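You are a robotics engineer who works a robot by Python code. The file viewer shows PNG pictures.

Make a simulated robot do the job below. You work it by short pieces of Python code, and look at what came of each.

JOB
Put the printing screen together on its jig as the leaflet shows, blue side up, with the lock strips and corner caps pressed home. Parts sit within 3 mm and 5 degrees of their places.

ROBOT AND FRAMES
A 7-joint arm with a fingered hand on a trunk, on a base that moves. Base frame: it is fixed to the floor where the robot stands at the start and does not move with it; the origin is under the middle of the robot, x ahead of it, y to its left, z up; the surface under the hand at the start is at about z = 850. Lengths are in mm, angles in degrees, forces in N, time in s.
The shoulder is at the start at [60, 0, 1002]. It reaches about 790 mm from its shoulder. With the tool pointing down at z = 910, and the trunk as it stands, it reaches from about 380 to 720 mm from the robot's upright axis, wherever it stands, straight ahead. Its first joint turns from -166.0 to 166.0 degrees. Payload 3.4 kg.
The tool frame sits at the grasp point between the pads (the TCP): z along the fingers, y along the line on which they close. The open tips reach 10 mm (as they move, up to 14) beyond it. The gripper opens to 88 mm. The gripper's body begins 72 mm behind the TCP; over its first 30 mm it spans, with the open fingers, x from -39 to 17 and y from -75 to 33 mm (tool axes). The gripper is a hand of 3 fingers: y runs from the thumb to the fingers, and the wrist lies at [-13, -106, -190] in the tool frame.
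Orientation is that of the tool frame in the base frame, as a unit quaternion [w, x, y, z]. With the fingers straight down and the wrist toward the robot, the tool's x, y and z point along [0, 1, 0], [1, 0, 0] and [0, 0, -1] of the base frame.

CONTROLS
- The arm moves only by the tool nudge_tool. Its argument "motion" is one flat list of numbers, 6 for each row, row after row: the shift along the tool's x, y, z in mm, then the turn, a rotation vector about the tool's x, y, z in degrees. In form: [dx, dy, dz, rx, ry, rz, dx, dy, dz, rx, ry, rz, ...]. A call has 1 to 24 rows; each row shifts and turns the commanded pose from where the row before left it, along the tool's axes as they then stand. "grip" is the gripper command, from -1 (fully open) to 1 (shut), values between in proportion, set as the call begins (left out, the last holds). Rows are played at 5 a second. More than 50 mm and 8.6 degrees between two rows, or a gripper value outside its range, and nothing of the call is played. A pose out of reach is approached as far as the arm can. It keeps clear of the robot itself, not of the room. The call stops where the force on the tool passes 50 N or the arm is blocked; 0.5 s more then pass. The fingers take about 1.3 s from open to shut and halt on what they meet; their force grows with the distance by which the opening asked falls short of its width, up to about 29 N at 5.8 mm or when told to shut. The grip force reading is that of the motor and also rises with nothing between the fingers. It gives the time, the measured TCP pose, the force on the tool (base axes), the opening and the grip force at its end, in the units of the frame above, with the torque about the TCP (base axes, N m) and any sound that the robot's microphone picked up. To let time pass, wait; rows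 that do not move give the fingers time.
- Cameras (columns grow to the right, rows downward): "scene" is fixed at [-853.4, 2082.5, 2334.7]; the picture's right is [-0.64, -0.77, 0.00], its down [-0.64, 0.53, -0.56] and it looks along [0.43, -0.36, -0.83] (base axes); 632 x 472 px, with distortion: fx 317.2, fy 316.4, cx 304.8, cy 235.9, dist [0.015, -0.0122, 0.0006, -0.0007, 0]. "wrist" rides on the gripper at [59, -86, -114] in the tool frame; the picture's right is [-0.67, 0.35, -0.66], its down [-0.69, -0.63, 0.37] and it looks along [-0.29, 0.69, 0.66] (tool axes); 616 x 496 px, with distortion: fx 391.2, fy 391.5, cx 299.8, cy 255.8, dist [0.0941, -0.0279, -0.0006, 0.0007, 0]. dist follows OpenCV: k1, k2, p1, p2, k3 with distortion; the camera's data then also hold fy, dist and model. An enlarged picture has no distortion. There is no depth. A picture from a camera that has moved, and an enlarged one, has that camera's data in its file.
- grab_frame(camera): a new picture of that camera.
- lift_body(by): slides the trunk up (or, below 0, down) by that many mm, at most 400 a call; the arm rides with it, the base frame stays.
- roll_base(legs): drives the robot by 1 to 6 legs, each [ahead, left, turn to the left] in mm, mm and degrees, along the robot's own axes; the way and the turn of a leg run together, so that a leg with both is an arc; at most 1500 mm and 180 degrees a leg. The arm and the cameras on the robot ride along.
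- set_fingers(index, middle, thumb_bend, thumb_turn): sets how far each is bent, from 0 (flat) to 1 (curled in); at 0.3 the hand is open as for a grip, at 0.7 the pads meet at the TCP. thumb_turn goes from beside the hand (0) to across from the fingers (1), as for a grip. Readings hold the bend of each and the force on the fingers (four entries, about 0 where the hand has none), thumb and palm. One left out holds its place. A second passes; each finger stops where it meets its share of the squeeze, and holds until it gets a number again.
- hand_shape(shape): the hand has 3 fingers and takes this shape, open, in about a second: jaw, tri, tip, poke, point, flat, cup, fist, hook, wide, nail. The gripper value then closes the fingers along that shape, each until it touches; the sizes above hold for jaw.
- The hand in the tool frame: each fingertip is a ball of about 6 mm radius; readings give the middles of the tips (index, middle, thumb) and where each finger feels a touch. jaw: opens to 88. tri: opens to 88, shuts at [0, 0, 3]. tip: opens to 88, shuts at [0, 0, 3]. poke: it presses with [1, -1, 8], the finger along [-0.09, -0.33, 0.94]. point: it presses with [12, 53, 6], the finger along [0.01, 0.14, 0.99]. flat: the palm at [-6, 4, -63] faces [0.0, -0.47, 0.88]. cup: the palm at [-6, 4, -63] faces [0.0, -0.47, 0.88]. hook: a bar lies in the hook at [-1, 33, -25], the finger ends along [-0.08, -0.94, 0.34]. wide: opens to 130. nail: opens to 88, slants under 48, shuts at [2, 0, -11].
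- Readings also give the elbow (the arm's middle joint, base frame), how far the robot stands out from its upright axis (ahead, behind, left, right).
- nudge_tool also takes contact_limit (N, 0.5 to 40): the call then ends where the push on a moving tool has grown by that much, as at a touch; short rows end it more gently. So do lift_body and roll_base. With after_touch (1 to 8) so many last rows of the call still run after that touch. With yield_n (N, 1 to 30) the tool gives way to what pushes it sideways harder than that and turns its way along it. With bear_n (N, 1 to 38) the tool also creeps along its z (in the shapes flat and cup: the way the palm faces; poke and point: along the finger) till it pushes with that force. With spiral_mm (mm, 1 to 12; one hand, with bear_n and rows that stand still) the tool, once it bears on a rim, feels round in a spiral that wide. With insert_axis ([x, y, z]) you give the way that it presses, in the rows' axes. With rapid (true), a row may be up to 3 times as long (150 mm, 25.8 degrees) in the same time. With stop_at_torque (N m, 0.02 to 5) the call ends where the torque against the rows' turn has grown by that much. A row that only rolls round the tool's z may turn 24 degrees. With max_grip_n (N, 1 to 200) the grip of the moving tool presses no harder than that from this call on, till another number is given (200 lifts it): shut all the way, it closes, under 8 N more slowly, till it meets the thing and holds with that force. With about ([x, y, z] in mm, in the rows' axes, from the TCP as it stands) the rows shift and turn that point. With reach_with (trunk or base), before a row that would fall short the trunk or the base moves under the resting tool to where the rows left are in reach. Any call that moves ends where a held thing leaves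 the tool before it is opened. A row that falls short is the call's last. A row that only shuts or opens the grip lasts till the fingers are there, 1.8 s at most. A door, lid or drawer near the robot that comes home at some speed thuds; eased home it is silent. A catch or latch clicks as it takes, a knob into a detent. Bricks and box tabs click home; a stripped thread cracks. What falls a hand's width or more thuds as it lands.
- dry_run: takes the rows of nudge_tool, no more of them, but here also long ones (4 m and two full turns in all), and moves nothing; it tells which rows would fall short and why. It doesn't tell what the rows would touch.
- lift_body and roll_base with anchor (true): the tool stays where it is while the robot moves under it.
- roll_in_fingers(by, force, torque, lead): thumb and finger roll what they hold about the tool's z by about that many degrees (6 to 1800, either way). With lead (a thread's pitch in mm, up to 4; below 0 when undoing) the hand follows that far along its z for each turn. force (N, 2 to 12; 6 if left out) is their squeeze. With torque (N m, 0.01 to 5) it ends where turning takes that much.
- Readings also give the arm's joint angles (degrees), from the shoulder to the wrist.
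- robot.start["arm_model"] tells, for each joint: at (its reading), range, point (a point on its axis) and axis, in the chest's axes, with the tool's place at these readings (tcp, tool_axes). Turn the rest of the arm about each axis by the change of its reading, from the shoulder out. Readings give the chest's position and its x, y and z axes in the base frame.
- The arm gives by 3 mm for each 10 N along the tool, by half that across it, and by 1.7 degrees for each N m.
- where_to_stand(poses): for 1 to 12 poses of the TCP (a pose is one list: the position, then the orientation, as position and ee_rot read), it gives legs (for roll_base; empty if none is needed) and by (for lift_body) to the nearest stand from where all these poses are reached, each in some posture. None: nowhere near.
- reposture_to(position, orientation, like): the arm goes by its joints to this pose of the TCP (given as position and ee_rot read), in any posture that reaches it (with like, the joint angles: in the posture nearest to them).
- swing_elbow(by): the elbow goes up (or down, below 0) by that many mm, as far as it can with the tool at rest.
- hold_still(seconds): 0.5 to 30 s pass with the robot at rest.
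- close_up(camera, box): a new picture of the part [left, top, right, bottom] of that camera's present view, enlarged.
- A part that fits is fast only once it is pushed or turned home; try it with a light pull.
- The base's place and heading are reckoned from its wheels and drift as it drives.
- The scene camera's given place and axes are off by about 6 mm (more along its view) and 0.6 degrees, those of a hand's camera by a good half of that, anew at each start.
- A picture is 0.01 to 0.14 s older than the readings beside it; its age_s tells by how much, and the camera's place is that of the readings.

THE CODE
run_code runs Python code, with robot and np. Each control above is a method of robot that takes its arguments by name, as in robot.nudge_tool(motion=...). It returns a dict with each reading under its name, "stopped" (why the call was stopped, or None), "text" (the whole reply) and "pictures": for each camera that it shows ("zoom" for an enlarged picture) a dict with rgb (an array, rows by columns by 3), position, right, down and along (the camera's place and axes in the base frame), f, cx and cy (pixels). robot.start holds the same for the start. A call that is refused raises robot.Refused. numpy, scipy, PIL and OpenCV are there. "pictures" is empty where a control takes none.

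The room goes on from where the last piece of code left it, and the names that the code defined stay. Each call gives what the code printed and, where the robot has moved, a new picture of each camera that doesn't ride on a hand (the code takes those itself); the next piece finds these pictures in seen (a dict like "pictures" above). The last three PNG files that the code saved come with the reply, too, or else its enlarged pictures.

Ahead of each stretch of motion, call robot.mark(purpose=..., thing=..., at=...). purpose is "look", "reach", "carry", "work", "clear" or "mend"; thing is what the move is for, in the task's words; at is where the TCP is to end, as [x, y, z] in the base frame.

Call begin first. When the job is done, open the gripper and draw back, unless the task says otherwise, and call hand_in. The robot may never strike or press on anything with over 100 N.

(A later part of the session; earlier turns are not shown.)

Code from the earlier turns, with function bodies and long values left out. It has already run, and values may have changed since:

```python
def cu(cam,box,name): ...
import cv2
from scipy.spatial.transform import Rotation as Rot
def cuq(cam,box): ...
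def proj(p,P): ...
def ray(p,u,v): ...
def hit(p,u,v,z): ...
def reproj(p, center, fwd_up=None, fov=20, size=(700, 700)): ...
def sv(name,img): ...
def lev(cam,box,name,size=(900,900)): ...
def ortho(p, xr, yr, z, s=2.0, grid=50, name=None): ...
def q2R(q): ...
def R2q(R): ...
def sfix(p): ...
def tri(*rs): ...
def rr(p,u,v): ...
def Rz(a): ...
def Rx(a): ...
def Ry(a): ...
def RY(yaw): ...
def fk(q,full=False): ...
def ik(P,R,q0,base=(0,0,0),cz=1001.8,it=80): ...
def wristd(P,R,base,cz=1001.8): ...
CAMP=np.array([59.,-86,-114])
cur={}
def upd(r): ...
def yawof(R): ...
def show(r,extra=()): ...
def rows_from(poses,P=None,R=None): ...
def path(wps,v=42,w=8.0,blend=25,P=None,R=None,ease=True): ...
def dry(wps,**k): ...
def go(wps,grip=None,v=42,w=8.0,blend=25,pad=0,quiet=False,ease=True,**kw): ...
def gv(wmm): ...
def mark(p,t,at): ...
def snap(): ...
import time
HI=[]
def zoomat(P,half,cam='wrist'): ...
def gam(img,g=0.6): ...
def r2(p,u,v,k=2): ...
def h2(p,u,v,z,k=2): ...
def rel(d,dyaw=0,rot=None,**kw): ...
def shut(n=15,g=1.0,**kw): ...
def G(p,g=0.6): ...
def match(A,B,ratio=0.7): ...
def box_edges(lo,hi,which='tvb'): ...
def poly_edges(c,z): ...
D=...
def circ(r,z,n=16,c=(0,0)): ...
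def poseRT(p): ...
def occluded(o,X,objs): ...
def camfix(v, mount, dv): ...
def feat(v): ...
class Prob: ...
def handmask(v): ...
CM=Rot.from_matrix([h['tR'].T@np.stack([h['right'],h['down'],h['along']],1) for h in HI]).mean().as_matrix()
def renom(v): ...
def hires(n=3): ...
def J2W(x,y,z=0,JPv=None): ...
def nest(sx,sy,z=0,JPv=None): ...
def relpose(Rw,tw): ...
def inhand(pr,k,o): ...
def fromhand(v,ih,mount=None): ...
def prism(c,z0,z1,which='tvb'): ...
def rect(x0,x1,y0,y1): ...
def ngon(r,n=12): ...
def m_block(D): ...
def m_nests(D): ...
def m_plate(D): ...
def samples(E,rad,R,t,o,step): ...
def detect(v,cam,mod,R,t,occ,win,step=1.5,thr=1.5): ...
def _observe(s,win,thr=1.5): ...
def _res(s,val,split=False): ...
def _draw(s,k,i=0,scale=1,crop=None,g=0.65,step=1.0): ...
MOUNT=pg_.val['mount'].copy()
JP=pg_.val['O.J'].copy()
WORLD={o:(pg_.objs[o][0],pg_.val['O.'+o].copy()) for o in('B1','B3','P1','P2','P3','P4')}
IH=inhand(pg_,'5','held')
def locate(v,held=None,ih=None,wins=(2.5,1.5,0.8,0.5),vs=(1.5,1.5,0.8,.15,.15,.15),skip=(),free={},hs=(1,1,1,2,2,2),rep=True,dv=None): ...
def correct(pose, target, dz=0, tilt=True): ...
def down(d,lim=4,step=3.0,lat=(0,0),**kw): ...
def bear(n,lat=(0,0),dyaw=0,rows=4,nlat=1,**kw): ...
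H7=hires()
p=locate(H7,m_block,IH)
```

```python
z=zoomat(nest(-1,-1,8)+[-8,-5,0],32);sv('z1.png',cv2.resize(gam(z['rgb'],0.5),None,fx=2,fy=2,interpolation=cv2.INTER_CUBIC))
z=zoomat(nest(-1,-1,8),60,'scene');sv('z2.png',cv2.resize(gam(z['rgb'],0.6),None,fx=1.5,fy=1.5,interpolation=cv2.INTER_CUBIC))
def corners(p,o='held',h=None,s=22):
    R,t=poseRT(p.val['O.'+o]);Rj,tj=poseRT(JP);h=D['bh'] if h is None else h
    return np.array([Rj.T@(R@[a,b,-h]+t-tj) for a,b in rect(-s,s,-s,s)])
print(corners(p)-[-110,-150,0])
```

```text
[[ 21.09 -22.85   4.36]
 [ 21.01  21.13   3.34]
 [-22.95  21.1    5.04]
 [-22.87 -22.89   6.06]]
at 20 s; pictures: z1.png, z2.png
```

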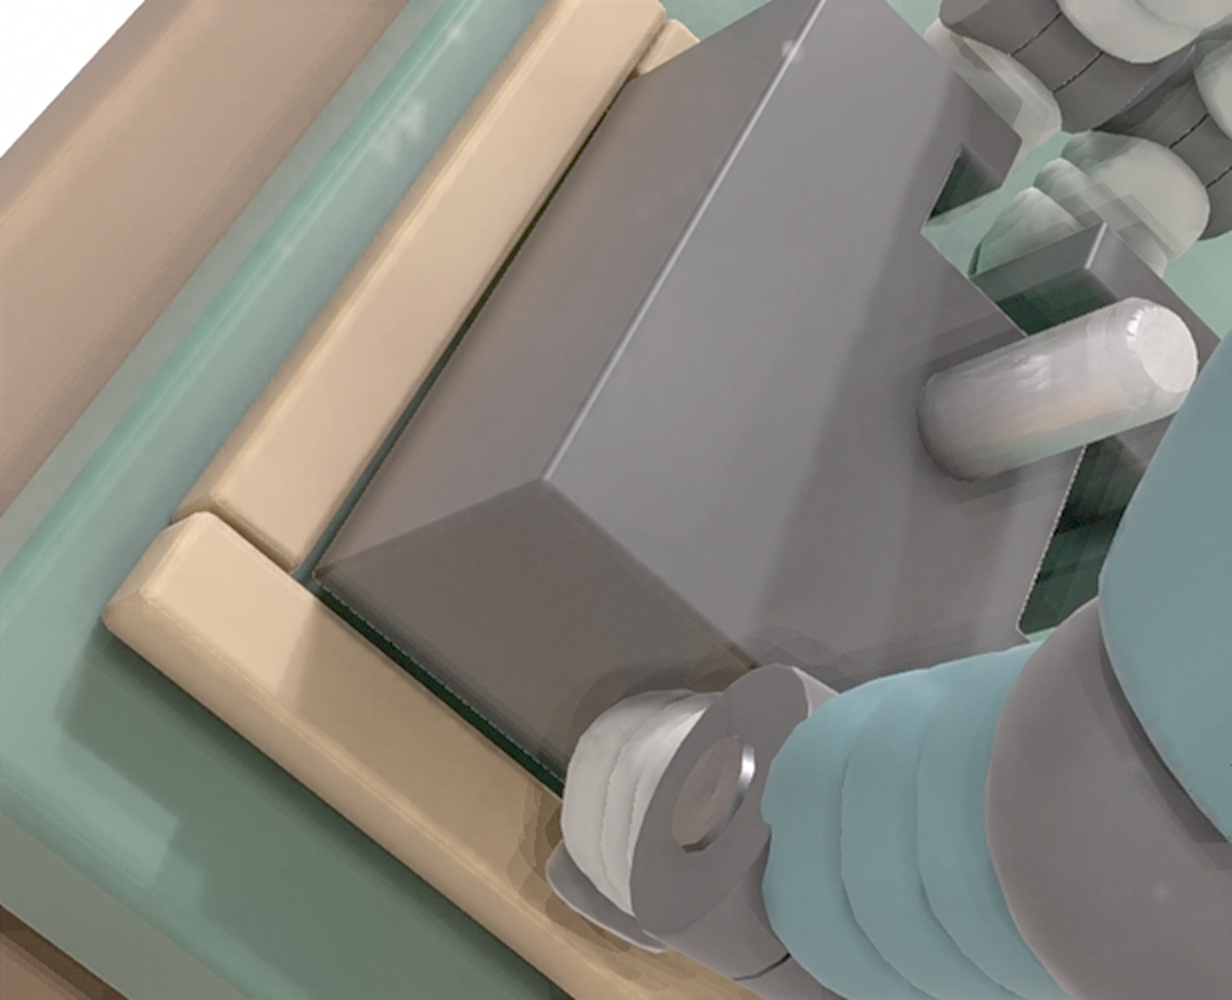

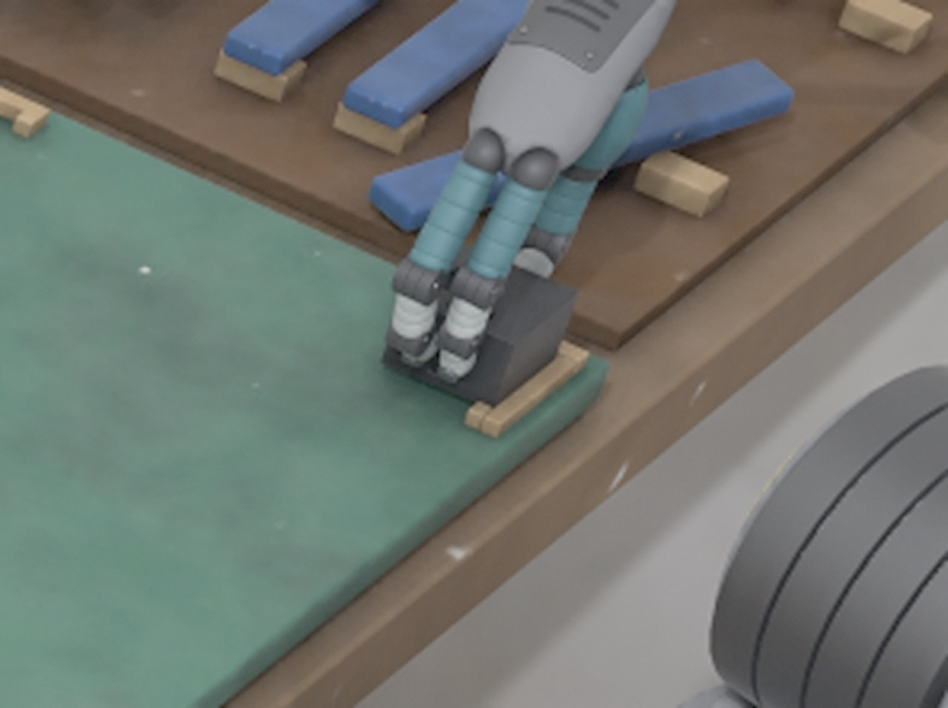

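```python
def zfrom(H,P,half):
    z=zoomat(P,half)
    for k in('position','right','down','along','tP','tR','tips'):z[k]=H[k]
    return z
z=zfrom(H7,nest(-1,-1,14),36)
p2=Prob();p2.view('v',[z],0);p2.val['V.v']=p.val['V.v'].copy();p2.obj('J',m_nests,JP,0);p2.obj('held',m_block,[333.85,-187.6,897.06,97,0.5,2.03],(1,1,1,2,3,3));p2.solve((0.5,0.4,0.3));p2.report()
print(corners(p2)-[-110,-150,0]);sv('z1.png',p2.draw('v',scale=2,g=0.5))
```

```text
O.held [ 334.   -187.3   896.66   97.23   -0.76    1.78] +- [0.15 0.4  0.47 0.28 0.62 0.46]
v/J:106,0.03 v/held:98,0.03
[[ 21.57 -21.78   3.78]
 [ 21.33  22.22   3.37]
 [-22.65  21.99   4.8 ]
 [-22.41 -22.01   5.21]]
at 20 s; pictures: z1.png
```

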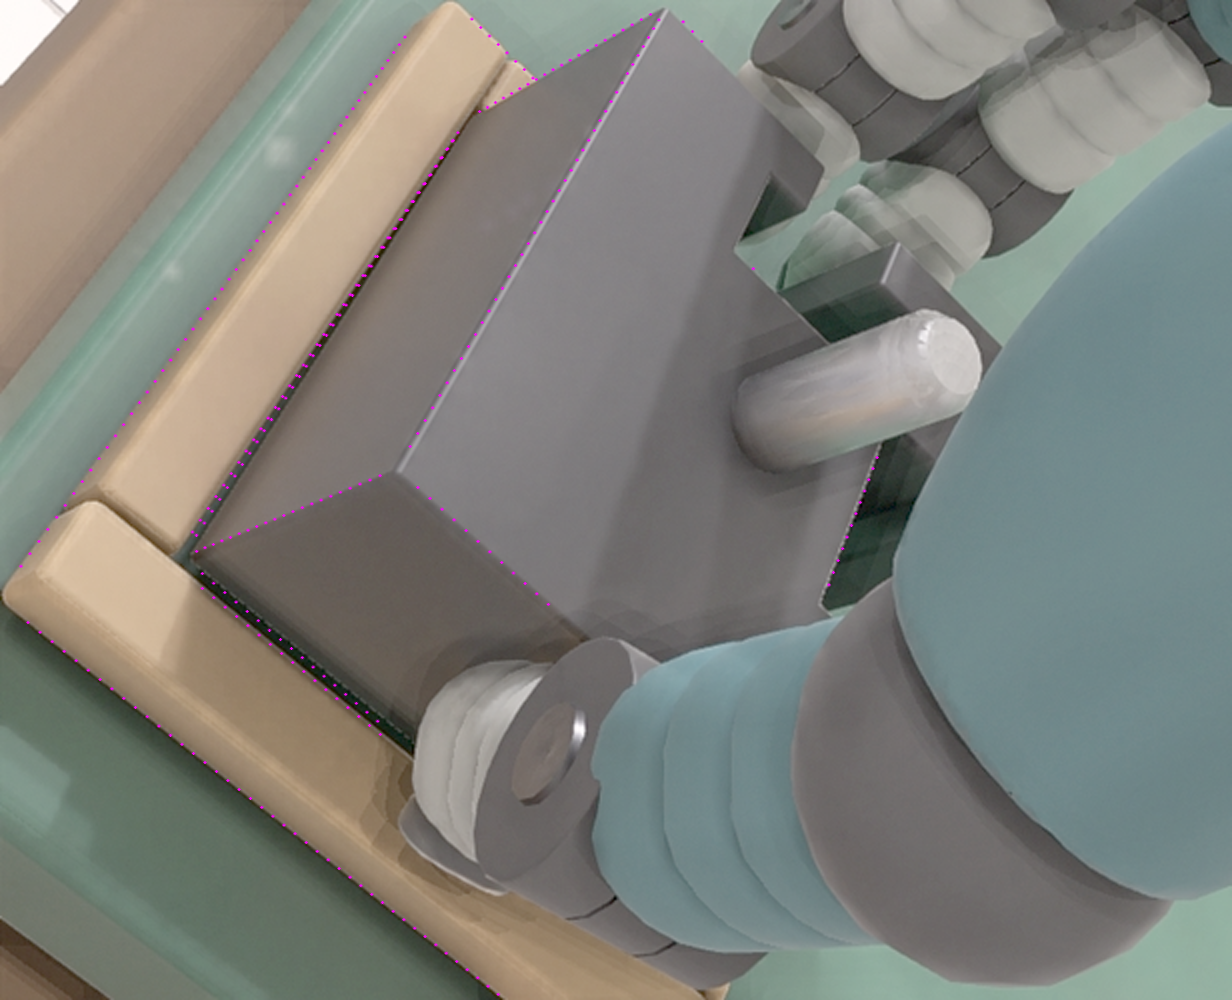

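```python
r=down(7,6,step=2.5,lat=(0.4,-0.3))
H7=hires();IH=inhand(p2,'v','held');p=locate(H7,m_block,IH,wins=(1.5,1,0.6,0.4));print(nest(-1,-1,D['bh']));print(corners(p)-[-110,-150,0])
sv('z2.png',p.draw('v',crop=(cur['P']-[0,5,8],50),scale=0.8))
```

```text
t 21.4 P [333.9, -187.1, 885.3] yaw 96.88 tilt [0.42 0.6 ] F [-2.0, -0.3, 2.1] T [-0.03, -0.04, 0.08] w 36.6 gf 16.6 stop: stopped in row 3: the force on the tool changed by as much as was asked; the commanded pose now lies on the row's line, as far along as the tool got
   | touch: [[5.1, 21.1, 3.2], [-9.7, 20.8, 2.7], [-0.3, -22.7, 2.0]]
   | joints allow a turn about the tool's z of: [120.0, -90.0]
   | stopped in row 3: the force on the tool changed by as much as was asked; the commanded pose now lies on the row's line, as far along as the tool got
V.v [-0.06  0.25  0.25  0.16  0.06 -0.04] +- [0.07 0.13 0.16 0.02 0.04 0.01]
O.held [ 333.6  -187.4   892.52   96.43   -1.14    0.68] +- [0.19 0.59 0.55 0.29 0.78 0.53]
v/B1:218,0.08 v/B3:187,0.12 v/P1:172,0.03 v/P2:169,0.06 v/P3:182,0.05 v/P4:158,0.07 v/J:241,0.05 v/held:70,0.02
[ 333.8  -187.66  892.39]
[[ 21.3  -22.35   0.24]
 [ 21.68  21.64  -0.57]
 [-22.32  22.03   0.05]
 [-22.69 -21.97   0.86]]
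at 21 s; pictures: scene, z2.png
```

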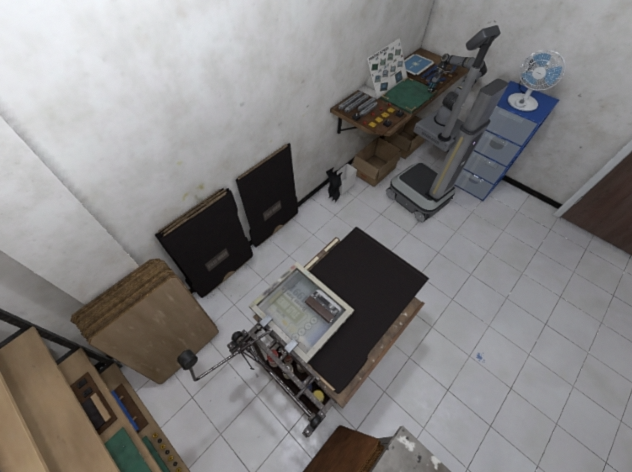

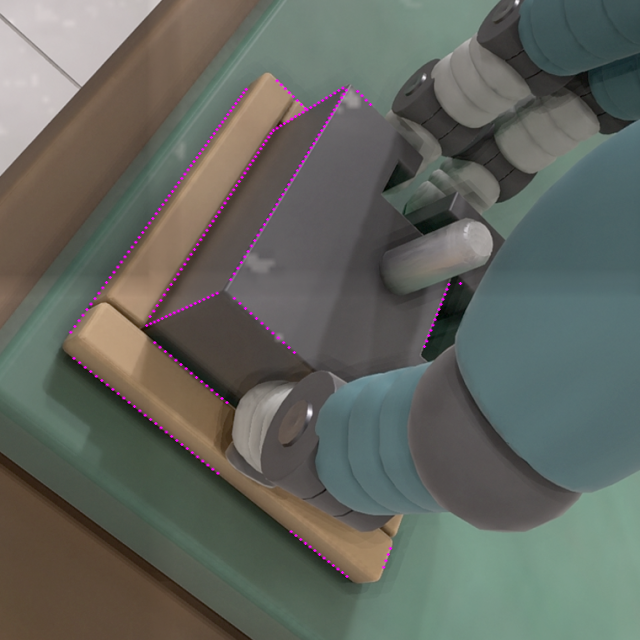

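```python
mark('clear','corner block',cur['P']+[0,0,45])
r=upd(robot.nudge_tool(motion=[0.0]*12,grip=gv(62)));show(r)
for m in([0,0,0,0,0,0],[100,0,0,0,0,0],[1000,0,0,0,0,0]):
    d=robot.dry_run(motion=[float(x) for x in m]);print(d['text'])
print(np.array(r['fingertips'])@cur['R'].T+cur['P'],d.keys())
sv('z2.png',np.zeros((8,8,3),np.uint8))
```

```text
t 22.9 P [333.7, -187.2, 884.8] yaw 96.88 tilt [0.66 0.5 ] F [1.0, -0.9, 0.5] T [0.0, 0.01, -0.01] w 61.2 gf 0.0 stop: None
   | mean force: [-0.47, -0.07, 0.78]
   | joints allow a turn about the tool's z of: [120.0, -90.0]
every row is in reach
fingertips at the last pose, as now bent (base frame): [[324.0, -152.0, 883.0], [338.0, -149.0, 882.0], [338.0, -225.0, 882.0]]
every row is in reach
fingertips at the last pose, as now bent (base frame): [[225.0, -164.0, 884.0], [238.0, -161.0, 882.0], [238.0, -237.0, 883.0]]
would fall short: row 1 (row 1: the arm would meet the robot's body; short by 628.0 mm and 0.0 degrees; no clear posture reaches the last pose from here; it does with the base -212.0 mm ahead and -212.0 to the left; with reach_with the robot looks for a place from which the rows are in reach)
fingertips at the last pose, as now bent (base frame): [[-669.0, -272.0, 890.0], [-655.0, -269.0, 889.0], [-655.0, -345.0, 889.0]]
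[[ 324.87 -152.57  882.27]
 [ 338.12 -149.76  881.89]
 [ 338.56 -225.15  881.32]] dict_keys(['stopped', 'text', 'would fall short', 'fingertips at the last pose, as now bent (base frame)', 'pictures'])
at 23 s; pictures: scene, z2.png
```

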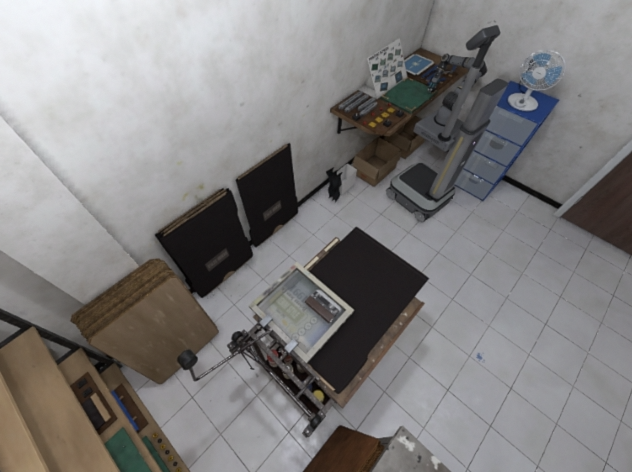

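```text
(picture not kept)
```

```python
FT='fingertips at the last pose, as now bent (base frame)'
def sync():
    f=lambda m:np.array(robot.dry_run(motion=[float(x) for x in m])[FT]).mean(0)
    o=f([0]*6);ex=(f([1500,0,0,0,0,0])-o);ey=(f([0,1500,0,0,0,0])-o)
    ex/=np.linalg.norm(ex);ey/=np.linalg.norm(ey);U,_,Vt=np.linalg.svd(np.stack([ex,ey,np.cross(ex,ey)],1));R=U@Vt
    return o-R@np.array(cur['r']['fingertips']).mean(0),R
def gol(wps,grip=None,v=42,w=8.0,blend=25,pad=0,check=True,**kw):
    # long move, planned from the commanded pose
    Pc,Rc=sync();ps=path(wps,v=v,w=w,blend=blend,P=Pc,R=Rc)
    if check:
        pd=ps if len(ps)<=24 else [ps[int(round(i))] for i in np.linspace(0,len(ps)-1,24)]
        d=robot.dry_run(motion=rows_from(pd,Pc,Rc))
        if not d['text'].startswith('every row is in reach'):print('NOT MOVED',d['text']);return None
    m=rows_from(ps,Pc,Rc)+[0.0]*6*pad
    n=len(m)//6;parts=int(np.ceil(n/24));per=int(np.ceil(n/parts))
    for i in range(parts):
        a=dict(motion=m[i*per*6:(i+1)*per*6],**kw)
        if grip is not None and i==0:a['grip']=float(grip)
        r=upd(robot.nudge_tool(**a))
        if r['stopped']:break
    show(r);print('   aim',np.array(wps[-1][0],float),'rows',n,'joints',r['joint angles']);return r
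def small(name,img,k=0.5):
    if isinstance(img,dict):img=img['rgb']
    sv(name,cv2.resize(img,None,fx=k,fy=k,interpolation=cv2.INTER_AREA))
WORLD['NR']=(m_block,np.r_[nest(-1,-1,D['bh']),JP[3]+90,0,0])
b=WORLD['B1'][1];yb=b[3]+90
tgt=b[:3]+RY(yb)@[0.7,0.8,0]+[0,0,-6]
mark('reach','corner block',tgt)
t=time.time()
r=gol([(cur['P']+[0,0,50],yb),(tgt+[0,0,55],yb),(tgt,yb)],blend=18);print(time.time()-t)
H8=hires();p=locate(H8,free={'B1':(2,2,.3,1,0,0)});sv('z1.png',p.draw('v',scale=0.5))
```

```text
t 26.4 P [301.9, 231.3, 875.8] yaw 96.88 tilt [-0.12  0.11] F [-0.6, -0.3, -0.3] T [0.0, 0.03, 0.0] w 61.2 gf 0.2 stop: None
   | joints allow a turn about the tool's z of: [40.0, -90.0]
   aim [300.57 230.09 876.25] rows 14 joints [-127.7, -22.5, -96.4, 130.9, 21.4, 34.0, -85.3]
2.4647085666656494
V.v [ 0.84  0.55  0.02  0.08  0.02 -0.11] +- [0.18 0.16 0.18 0.05 0.07 0.06]
O.B1 [301.44 229.42 882.19   6.7    0.     0.  ] +- [0.19 0.24 0.26 0.21 0.   0.  ]
v/B1:141,0.06 v/B3:202,0.03 v/P1:83,0.04 v/P4:77,0.06
at 26 s; pictures: scene, z1.png
```

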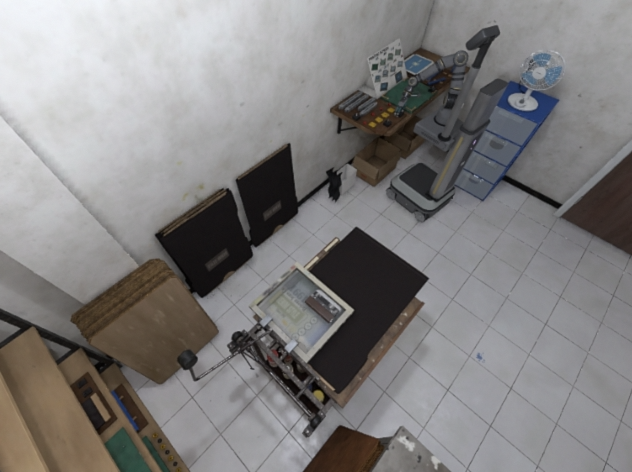

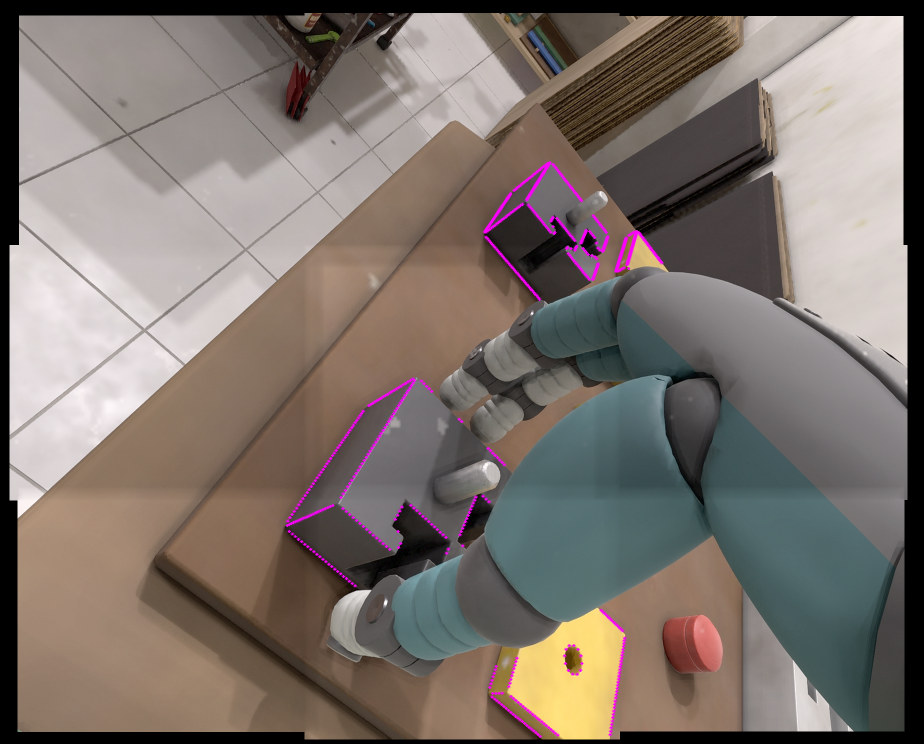

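```python
r=rel([-2.0,-1.6,0.3],quiet=True)
r=shut(24)
H9=hires()
WB1=WORLD.pop('B1')
def grabbed(H,model,pose,hs=(2,2,0.3,3,1,1),**k):
    c=camfix(H,MOUNT,np.zeros(6));C=np.stack([c['right'],c['down'],c['along']],1);R,t=poseRT(pose)
    p=locate(H,model,(C.T@R,C.T@(t-c['position'])),hs=hs,**k);return p,inhand(p,'v','held')
p,IH=grabbed(H9,m_block,WB1[1])
def tool_for(ih,target):
    # TCP pose that puts the held part at target
    Rm=Rot.from_rotvec(MOUNT[3:],degrees=True).as_matrix();Rc=CM@Rm;tc=CAMP+CM@MOUNT[:3]
    Ro=Rc@ih[0];to=tc+Rc@ih[1]
    R2,t2=poseRT(list(target)+[0]*(6-len(target)));R=R2@Ro.T;return t2-R@to,R
P,R=tool_for(IH,[*nest(-1,1,D['bh']),JP[3]]);print(P,yawof(R))
sv('z1.png',p.draw('v',crop=(cur['P'],45),scale=0.8))
```

```text
t 28.9 P [298.7, 230.4, 876.2] yaw 96.88 tilt [-0.12  0.11] F [0.0, 0.7, -0.6] T [-0.06, -0.01, 0.02] w 30.6 gf 23.9 stop: None
   | mean force: [-0.14, -0.03, 0.15]
   | finger forces: [12.0, 6.4, 0.0, 0.1, 19.9, 0.0]
   | fingertips: [[5.3, 19.1, 2.6], [-10.3, 19.1, 3.3], [0.1, -25.3, 2.9]]
   | touch: [[4.8, 16.1, 2.6], [-9.6, 16.4, 3.2], [1.7, -26.1, 6.8]]
   | joints allow a turn about the tool's z of: [40.0, -90.0]
V.v [ 1.71 -0.18 -0.02  0.04 -0.   -0.13] +- [0.19 0.16 0.18 0.05 0.07 0.06]
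O.held [301.93 225.07 882.23   5.49   0.35   0.22] +- [0.2  0.24 0.26 0.21 0.5  0.29]
v/B3:198,0.04 v/P1:87,0.12 v/P4:71,0.06 v/held:118,0.02
[296.   115.18 886.54] 98.11128623185735
at 29 s; pictures: scene, z1.png
```

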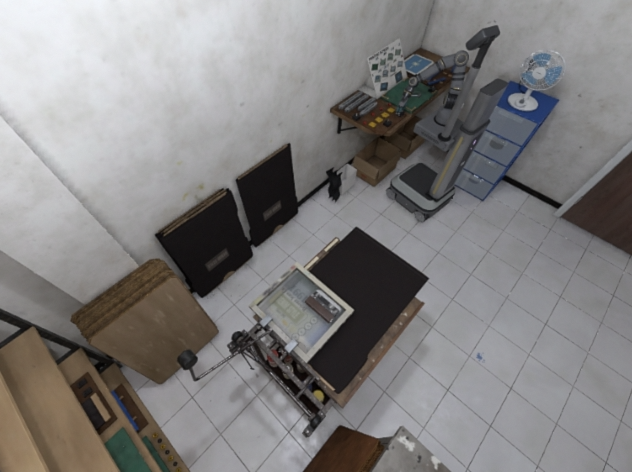

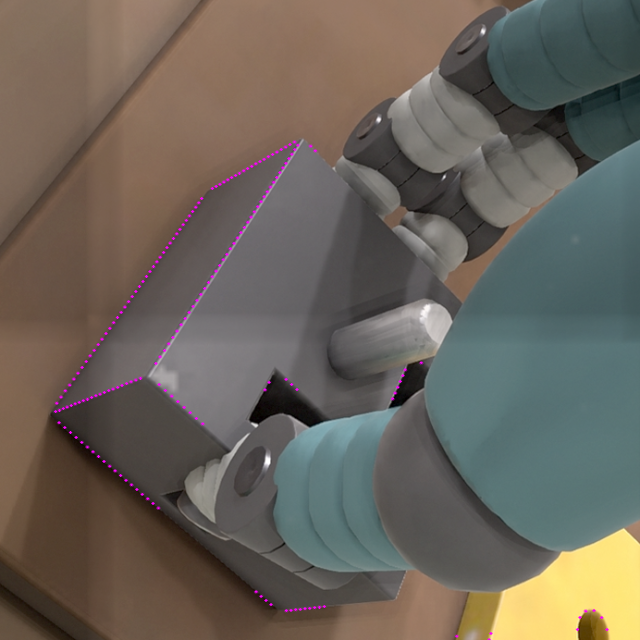

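```python
mark('carry','corner block',P)
r=gol([(cur['P']+[0,0,42],R),(P+[0,0,36],R),(P+[0,0,19],R)],v=30,blend=14)
def look(model,ih,tgt,name='z1.png',half=50,**k):
    global IH
    H=hires();p=locate(H,model,ih,**k);IH=inhand(p,'v','held');hp=p.val['O.held']
    e=hp-np.r_[tgt,[0]*(6-len(tgt))];e[3]=(e[3]+180)%360-180
    e[:2]=(Rz(-JP[3])@np.r_[e[:2],0])[:2];print('error (jig axes)',e)
    if name:sv(name,p.draw('v',crop=(cur['P']-[0,0,8],half),scale=0.9))
    return p,hp
TG=[*nest(-1,1,D['bh']),JP[3]]
p,hp=look(m_block,IH,TG)
```

```text
t 31.1 P [295.2, 114.5, 906.0] yaw 98.15 tilt [-0.69 -0.05] F [0.0, 0.2, 0.2] T [0.02, -0.01, -0.04] w 20.4 gf 24.3 stop: None
   | touch: [[7.8, 13.7, 2.5], [-8.9, 13.7, 3.4], [0.1, -19.7, 1.5]]
   | joints allow a turn about the tool's z of: [20.0, -160.0]
   aim [296.   115.18 905.54] rows 7 joints [-84.1, -31.5, -72.2, 136.2, 8.2, 50.7, -89.4]
V.v [ 0.9  -0.09  0.    0.11 -0.02 -0.29] +- [0.12 0.23 0.35 0.06 0.09 0.02]
O.held [296.77 107.28 911.45   9.64  -2.37  -0.16] +- [0.18 0.31 0.51 0.19 0.49 0.31]
v/B3:217,0.06 v/P3:26,0.08 v/P4:140,0.07 v/J:62,0.08 v/held:132,0.04
error (jig axes) [-1.21 -2.74 19.07  2.72 -2.37 -0.16]
at 31 s; pictures: scene, z1.png
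```

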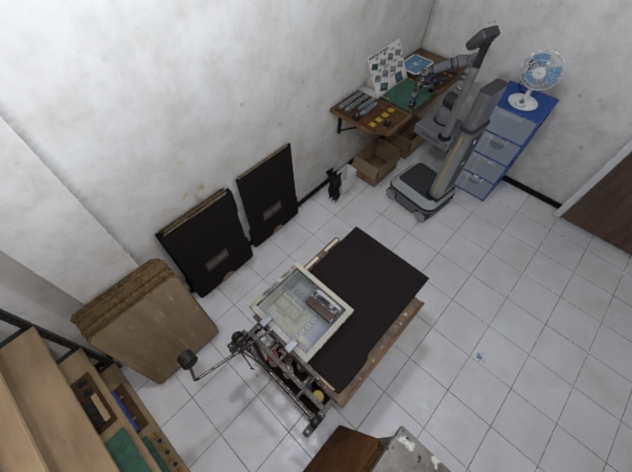

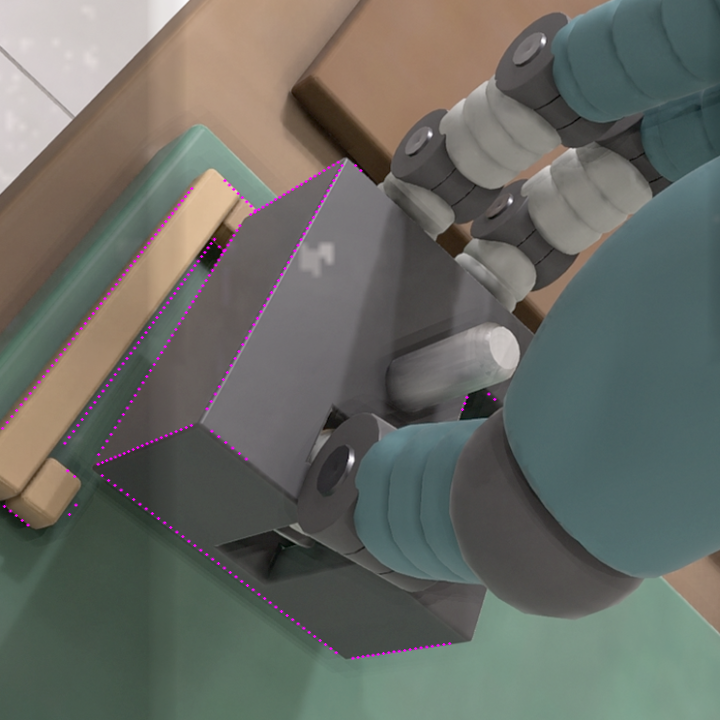

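```python
print(cur['r']['text'])
z=zoomat(cur['P']+cur['R']@[0,-22,-6],28);sv('z1.png',cv2.resize(gam(z['rgb'],0.5),None,fx=1.8,fy=1.8,interpolation=cv2.INTER_CUBIC))
z=zoomat(cur['P']+[0,-10,30],70,'scene');sv('z2.png',cv2.resize(gam(z['rgb'],0.6),None,fx=1.5,fy=1.5,interpolation=cv2.INTER_CUBIC))
```

```text
time: 31.1
position: [295.2, 114.5, 906.0]
ee_rot: [0.0, -0.071, 0.997, -0.006]
contact_force: [0.0, 0.2, 0.2]
torque: [0.02, -0.01, -0.04]
gripper_width: 20.4
grasp_force: 24.3
shape: jaw
bend: [0.61, 0.6, 0.55, 1.0]
finger forces: [16.3, 10.1, 0.0, 0.0, 30.2, 0.0]
fingertips: [[7.8, 16.0, 3.2], [-8.7, 17.2, 3.3], [0.0, -22.8, 1.6]]
touch: [[7.8, 13.7, 2.5], [-8.9, 13.7, 3.4], [0.1, -19.7, 1.5]]
joint angles: [-84.1, -31.5, -72.2, 136.2, 8.2, 50.7, -89.4]
elbow: [78.1, -132.2, 1227.3]
joints allow a turn about the tool's z of: [20.0, -160.0]
trunk travel left (down, up): [-475.0, 115.0]
robot x, y, heading: [-0.2, 1.2, 0.1]
stands out: [368.0, 245.0, 238.0, 237.0]
chest position: [-1.3, 1.5, 1001.8]
chest axes: [[1.0, 0.0, 0.0005], [0.0, 1.0, -0.0004], [-0.0005, 0.0004, 1.0]]
at 31 s; pictures: z1.png, z2.png
```

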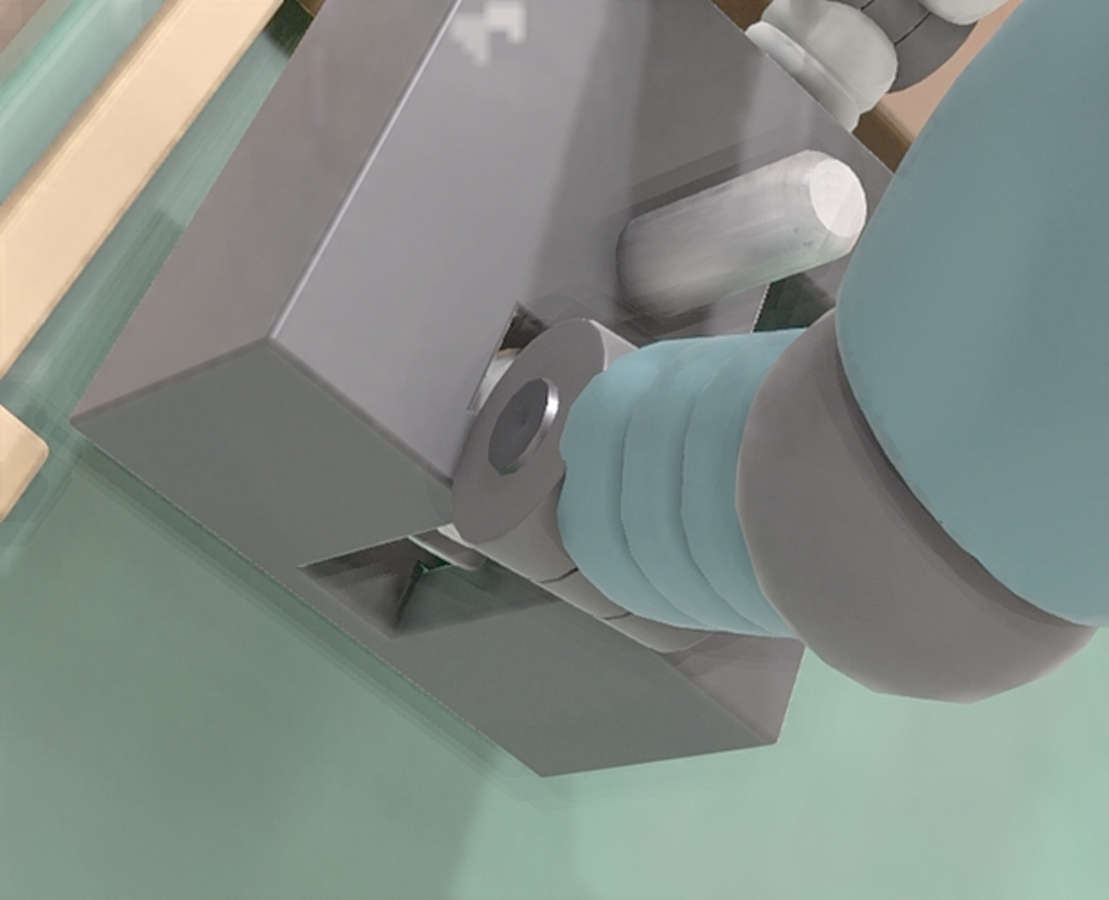

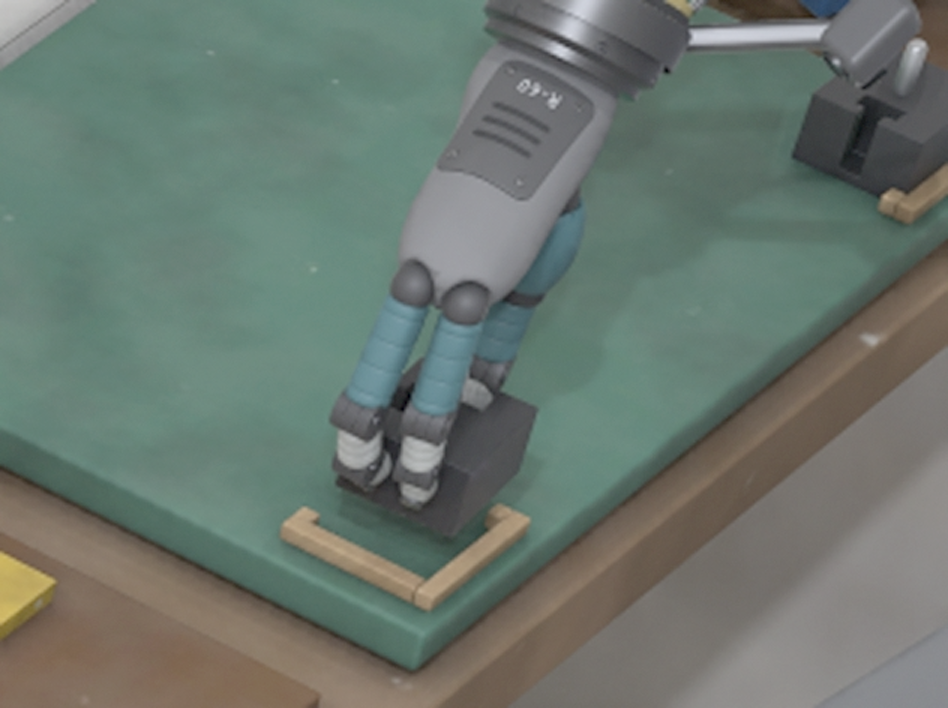

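```python
def gradimg(v):
    if 'gimg' not in v:
        F=feat(v);v['gimg']=(np.stack([np.gradient(F[c],axis=1) for c in range(3)]),np.stack([np.gradient(F[c],axis=0) for c in range(3)]))
    return v['gimg']
def edgepts(p,k,objs,i=0,step=1.5):
    v=p.views[k][i];cam=p.cam(k,v,p.val);Dv=p.getD(p.val)
    here=[o for o in p.objs if p.objs[o][1] is None or k in p.objs[o][1]]
    occ=[(*p.RT(o,p.val,Dv),p.objs[o][0](Dv)[1]) for o in here];m=handmask(v);XS=[];ES=[]
    for o in objs:
        R,t=p.RT(o,p.val,Dv);E,_,rad=p.objs[o][0](Dv)
        if len(E)==0:continue
        ids,ts,of,Xl,e=samples(E,rad,R,t,cam['position'],step);X0=Xl@R.T+t;X=(Xl+rad*of)@R.T+t
        if len(X)==0:continue
        uv=proj(cam,X);ok=((X-cam['position'])@cam['along']>20)&(uv[:,0]>6)&(uv[:,0]<m.shape[1]-7)&(uv[:,1]>6)&(uv[:,1]<m.shape[0]-7)
        ok[ok]&=m[uv[ok,1].astype(int),uv[ok,0].astype(int)]==0
        ok[ok]&=~occluded(cam['position'],X0[ok],occ);XS.append(X[ok]);ES.append((e@R.T)[ok])
    return v,cam,np.concatenate(XS),np.concatenate(ES)
def coarse(p,k,objs,rng=3,yaws=(0,),c=None,stp=0.25,cap=6):
    v,cam,X,E=edgepts(p,k,objs)
    if len(X)<5:return np.zeros(3)
    if len(X)>700:ii=np.linspace(0,len(X)-1,700).astype(int);X,E=X[ii],E[ii]
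    gx,gy=gradimg(v);c=X.mean(0) if c is None else np.array(c[:3])
    dep=(X-cam['position'])@cam['along'];wt=np.clip(150/dep,0.2,1)
    uv=proj(cam,X);tg=proj(cam,X+0.1*E)-uv;tg/=np.linalg.norm(tg,axis=1)[:,None]+1e-12
    g=np.arange(-rng,rng+1e-6,stp);dd=np.array([(a,b,0) for a in g for b in g]);best=(-1,)
    for y in yaws:
        Xy=(X-c)@Rz(y).T+c;U=proj(cam,(Xy[None]+dd[:,None]).reshape(-1,3))
        ui=np.clip(np.round(U[:,0]).astype(int),0,gx.shape[2]-1);vi=np.clip(np.round(U[:,1]).astype(int),0,gx.shape[1]-1)
        nx=np.tile(-tg[:,1],len(dd));ny=np.tile(tg[:,0],len(dd))
        s=np.sqrt(((gx[:,vi,ui]*nx+gy[:,vi,ui]*ny)**2).mean(0)).reshape(len(dd),-1)
        s=(np.minimum(s,cap)*wt).sum(1);j=s.argmax()
        if s[j]>best[0]:best=(s[j],dd[j,0],dd[j,1],y)
    return np.array(best[1:])
def locate(v,held=None,ih=None,wins=(1.2,0.8,0.5,0.4),vs=(1.5,1.5,0.5,.12,.12,.15),skip=(),free={},hs=(1.5,1.5,1,2,2,2),rep=True,dv=None,rng=3,hr=2.5,hy=(-3,-2,-1,0,1,2,3),zoom=None):
    p=Prob();p.view('v',[v]+([zoom] if zoom is not None else []),vs)
    if dv is not None:p.val['V.v']=np.array(dv,float)
    for o,(m,ps) in WORLD.items():
        if o in skip:continue
        p.obj(o,m,ps,sig=free.get(o,0))
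    if held is not None:
        ps=fromhand(v,ih);p.obj('held',held,ps,sig=hs);p.val['O.held'][:3]+=p.val['V.v'][:3]
    d=coarse(p,'v',[o for o in p.objs if o!='held' and o not in free],rng)
    p.val['V.v'][:2]-=d[:2]
    if dv is not None:p.pri['V.v']=p.val['V.v'].copy()
    if held is not None:
        p.val['O.held'][:2]-=d[:2]
        if hr:
            d=coarse(p,'v',['held'],hr,hy,p.val['O.held']);p.val['O.held'][[0,1,3]]+=d
        p.pri['O.held']=p.val['O.held'].copy()
    for o in free:
        s=np.broadcast_to(free[o],6)
        if s[0]>1:
            d=coarse(p,'v',[o],min(s[0]*1.5,8),np.linspace(-1.5,1.5,7)*s[3] if s[3]>0.3 else (0,),p.val['O.'+o],stp=0.25 if s[0]<3 else 0.5);p.val['O.'+o][[0,1,3]]+=d
    p.solve(wins)
    if rep:p.report(('V.','O.held')+tuple('O.'+o for o in free))
    return p
p=locate(HI[-1],m_block,IH);hp=p.val['O.held'];print(TG)
sv('z1.png',p.draw('v',crop=(cur['P']-[0,0,12],55),scale=1.1))
```

```text
V.v [ 1.66 -0.13  0.14  0.09 -0.03 -0.15] +- [0.09 0.22 0.28 0.05 0.07 0.02]
O.held [297.54 107.19 911.64   9.81  -2.46  -0.16] +- [0.17 0.31 0.49 0.2  0.49 0.31]
v/B3:217,0.05 v/P3:27,0.07 v/P4:140,0.06 v/J:78,0.02 v/held:131,0.04
[np.float64(297.6411502518562), np.float64(110.1493604243291), np.float64(892.387480917361), np.float64(6.922498511323678)]
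at 31 s; pictures: z1.png
```

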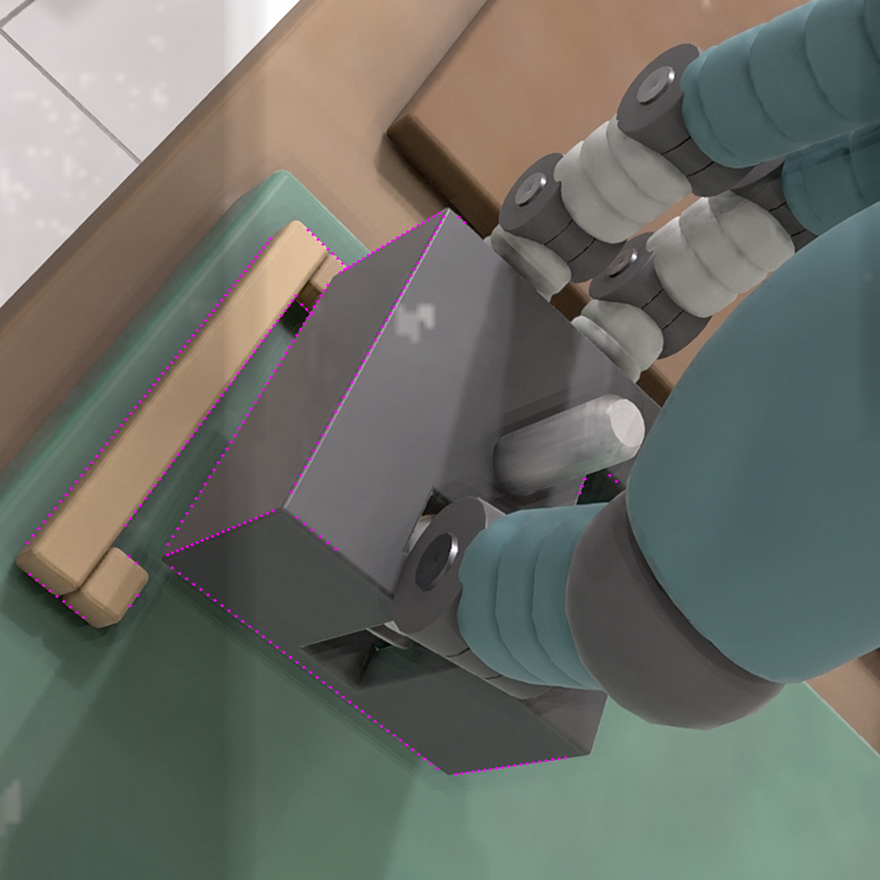

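```python
IH=inhand(p,'v','held')
P,R=correct(hp,TG,dz=9)
r=go([(P,R)],v=6,grip=1.0,max_grip_n=14,pad=1);show(r,('finger forces','fingertips'))
p,hp=look(m_block,IH,TG,dv=p.val['V.v']);print(corners(p)-[-110,150,0])
```

```text
t 32.1 P [297.0, 117.6, 894.7] yaw 95.39 tilt [1.95 0.09] F [-0.2, 0.7, 0.5] T [0.01, 0.01, 0.0] w 20.7 gf 14.2 stop: None
   | touch: [[4.9, 13.5, 2.9], [-9.2, 11.7, 4.3], [1.7, -21.2, 0.9]]
   | joints allow a turn about the tool's z of: [20.0, -170.0]
t 32.1 P [297.0, 117.6, 894.7] yaw 95.39 tilt [1.95 0.09] F [-0.2, 0.7, 0.5] T [0.01, 0.01, 0.0] w 20.7 gf 14.2 stop: None
   | finger forces: [9.5, 6.9, 0.0, 0.0, 24.5, 0.1]
   | fingertips: [[4.1, 17.1, 3.0], [-8.9, 16.0, 3.7], [2.3, -21.8, 3.7]]
   | touch: [[4.9, 13.5, 2.9], [-9.2, 11.7, 4.3], [1.7, -21.2, 0.9]]
   | joints allow a turn about the tool's z of: [20.0, -170.0]
V.v [ 0.46  0.27  0.65  0.12  0.05 -0.28] +- [0.11 0.22 0.27 0.04 0.06 0.02]
O.held [295.63 107.8  900.64   7.28   0.47   1.2 ] +- [0.29 0.41 0.6  0.41 0.94 0.76]
v/B3:218,0.08 v/P3:69,0.09 v/P4:171,0.10 v/J:48,0.07 v/held:75,0.09
error (jig axes) [-2.28 -2.09  8.25  0.36  0.47  1.2 ]
[[-24.62 -23.97   8.46]
 [ 19.37 -23.69   7.59]
 [ 19.09  20.31   8.06]
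 [-24.9   20.02   8.93]]
at 32 s; pictures: scene, z1.png
```

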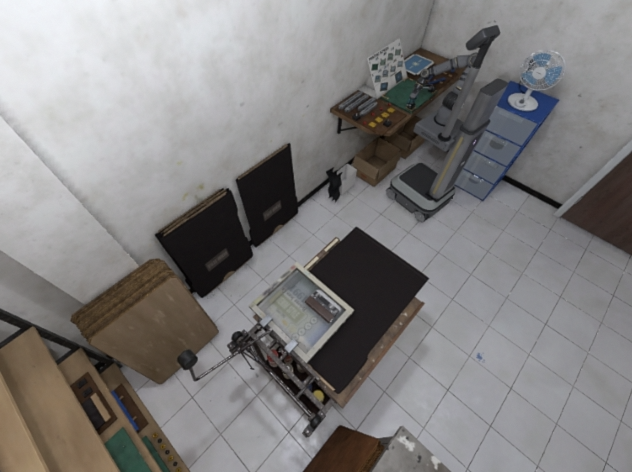

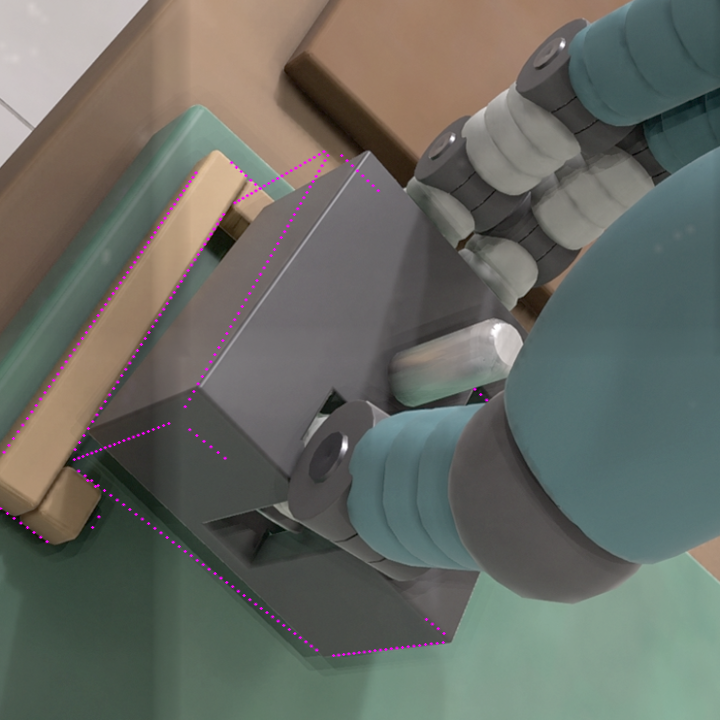

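```python
p=locate(HI[-1],m_block,IH,hr=5,hy=np.arange(-14,8,1.5),wins=(2,1.5,1,0.6,0.4),hs=(2,2,2,3,4,4),rng=2.5);hp=p.val['O.held'];print(np.array(TG));print(corners(p)-[-110,150,0])
sv('z1.png',p.draw('v',crop=(cur['P']-[0,0,12],55),scale=1.1))
```

```text
V.v [ 1.37  0.35  0.7   0.1   0.04 -0.11] +- [0.09 0.21 0.26 0.04 0.06 0.02]
O.held [298.67 110.27 900.46   1.24   0.02   1.66] +- [0.19 0.35 0.58 0.2  0.51 0.31]
v/B3:219,0.06 v/P3:69,0.03 v/P4:171,0.05 v/J:80,0.03 v/held:133,0.04
[297.64 110.15 892.39   6.92]
[[-23.72 -19.63   8.7 ]
 [ 20.04 -23.98   7.43]
 [ 24.4   19.8    7.47]
 [-19.36  24.16   8.75]]
at 32 s; pictures: z1.png
```

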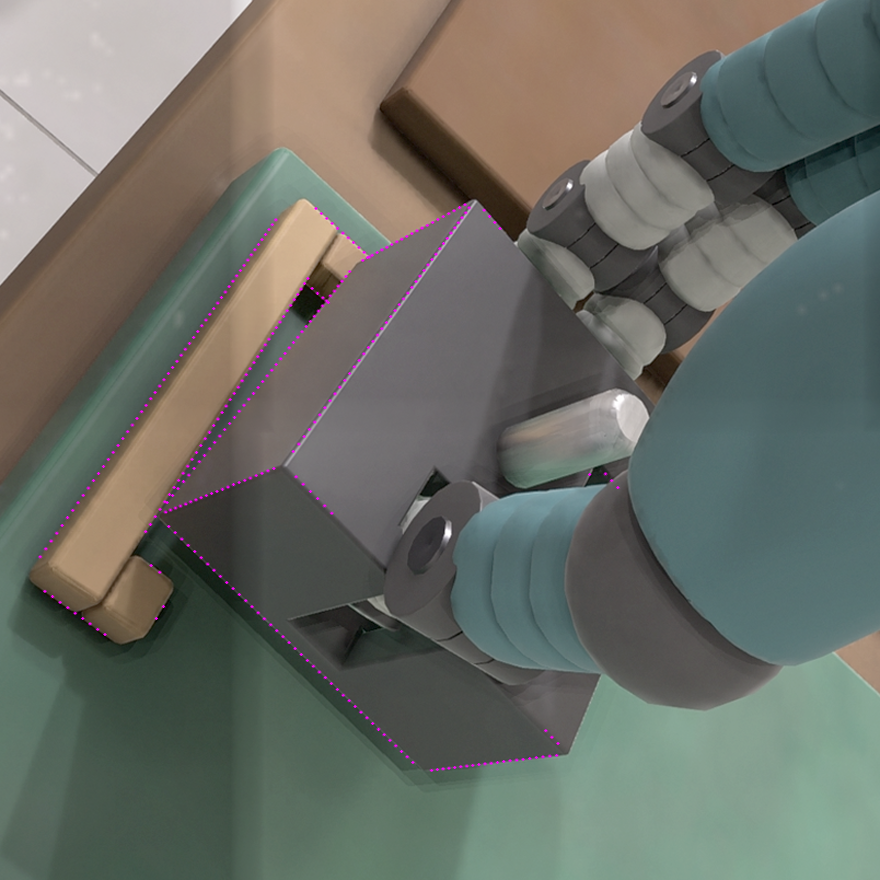

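```python
IH=inhand(p,'v','held')
P,R=correct(hp,TG,dz=8)
r=go([(P,R)],v=6,w=3,pad=1);show(r,('finger forces','fingertips'))
p,hp=look(m_block,IH,TG,dv=p.val['V.v'],hy=np.arange(-8,8.1,1));print(corners(p)-[-110,150,0])
```

```text
t 32.9 P [295.3, 118.1, 898.2] yaw 100.71 tilt [ 2.11 -1.64] F [-0.6, -0.2, -0.6] T [-0.01, 0.01, 0.04] w 21.7 gf 13.8 stop: None
   | touch: [[5.0, 12.3, 2.8], [-9.2, 12.0, 4.4], [1.3, -21.9, 0.5]]
   | joints allow a turn about the tool's z of: [20.0, -160.0]
t 32.9 P [295.3, 118.1, 898.2] yaw 100.71 tilt [ 2.11 -1.64] F [-0.6, -0.2, -0.6] T [-0.01, 0.01, 0.04] w 21.7 gf 13.8 stop: None
   | finger forces: [9.3, 6.2, 0.0, 0.0, 23.5, 0.0]
   | fingertips: [[5.6, 16.1, 2.6], [-8.9, 16.0, 3.7], [2.3, -21.8, 3.7]]
   | touch: [[5.0, 12.3, 2.8], [-9.2, 12.0, 4.4], [1.3, -21.9, 0.5]]
   | joints allow a turn about the tool's z of: [20.0, -160.0]
V.v [ 1.47 -1.94  0.29 -0.03  0.09 -0.21] +- [0.1  0.27 0.3  0.05 0.08 0.02]
O.held [297.81 108.02 903.08   7.09   0.12  -0.52] +- [0.17 0.35 0.49 0.2  0.48 0.31]
v/B3:219,0.08 v/P4:80,0.05 v/J:71,0.03 v/held:133,0.04
error (jig axes) [-0.09 -2.13 10.69  0.17  0.12 -0.52]
[[-21.8  -24.17  10.47]
 [ 22.2  -24.04  10.87]
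 [ 22.06  19.96  10.92]
 [-21.93  19.83  10.51]]
at 33 s; pictures: scene, z1.png
```

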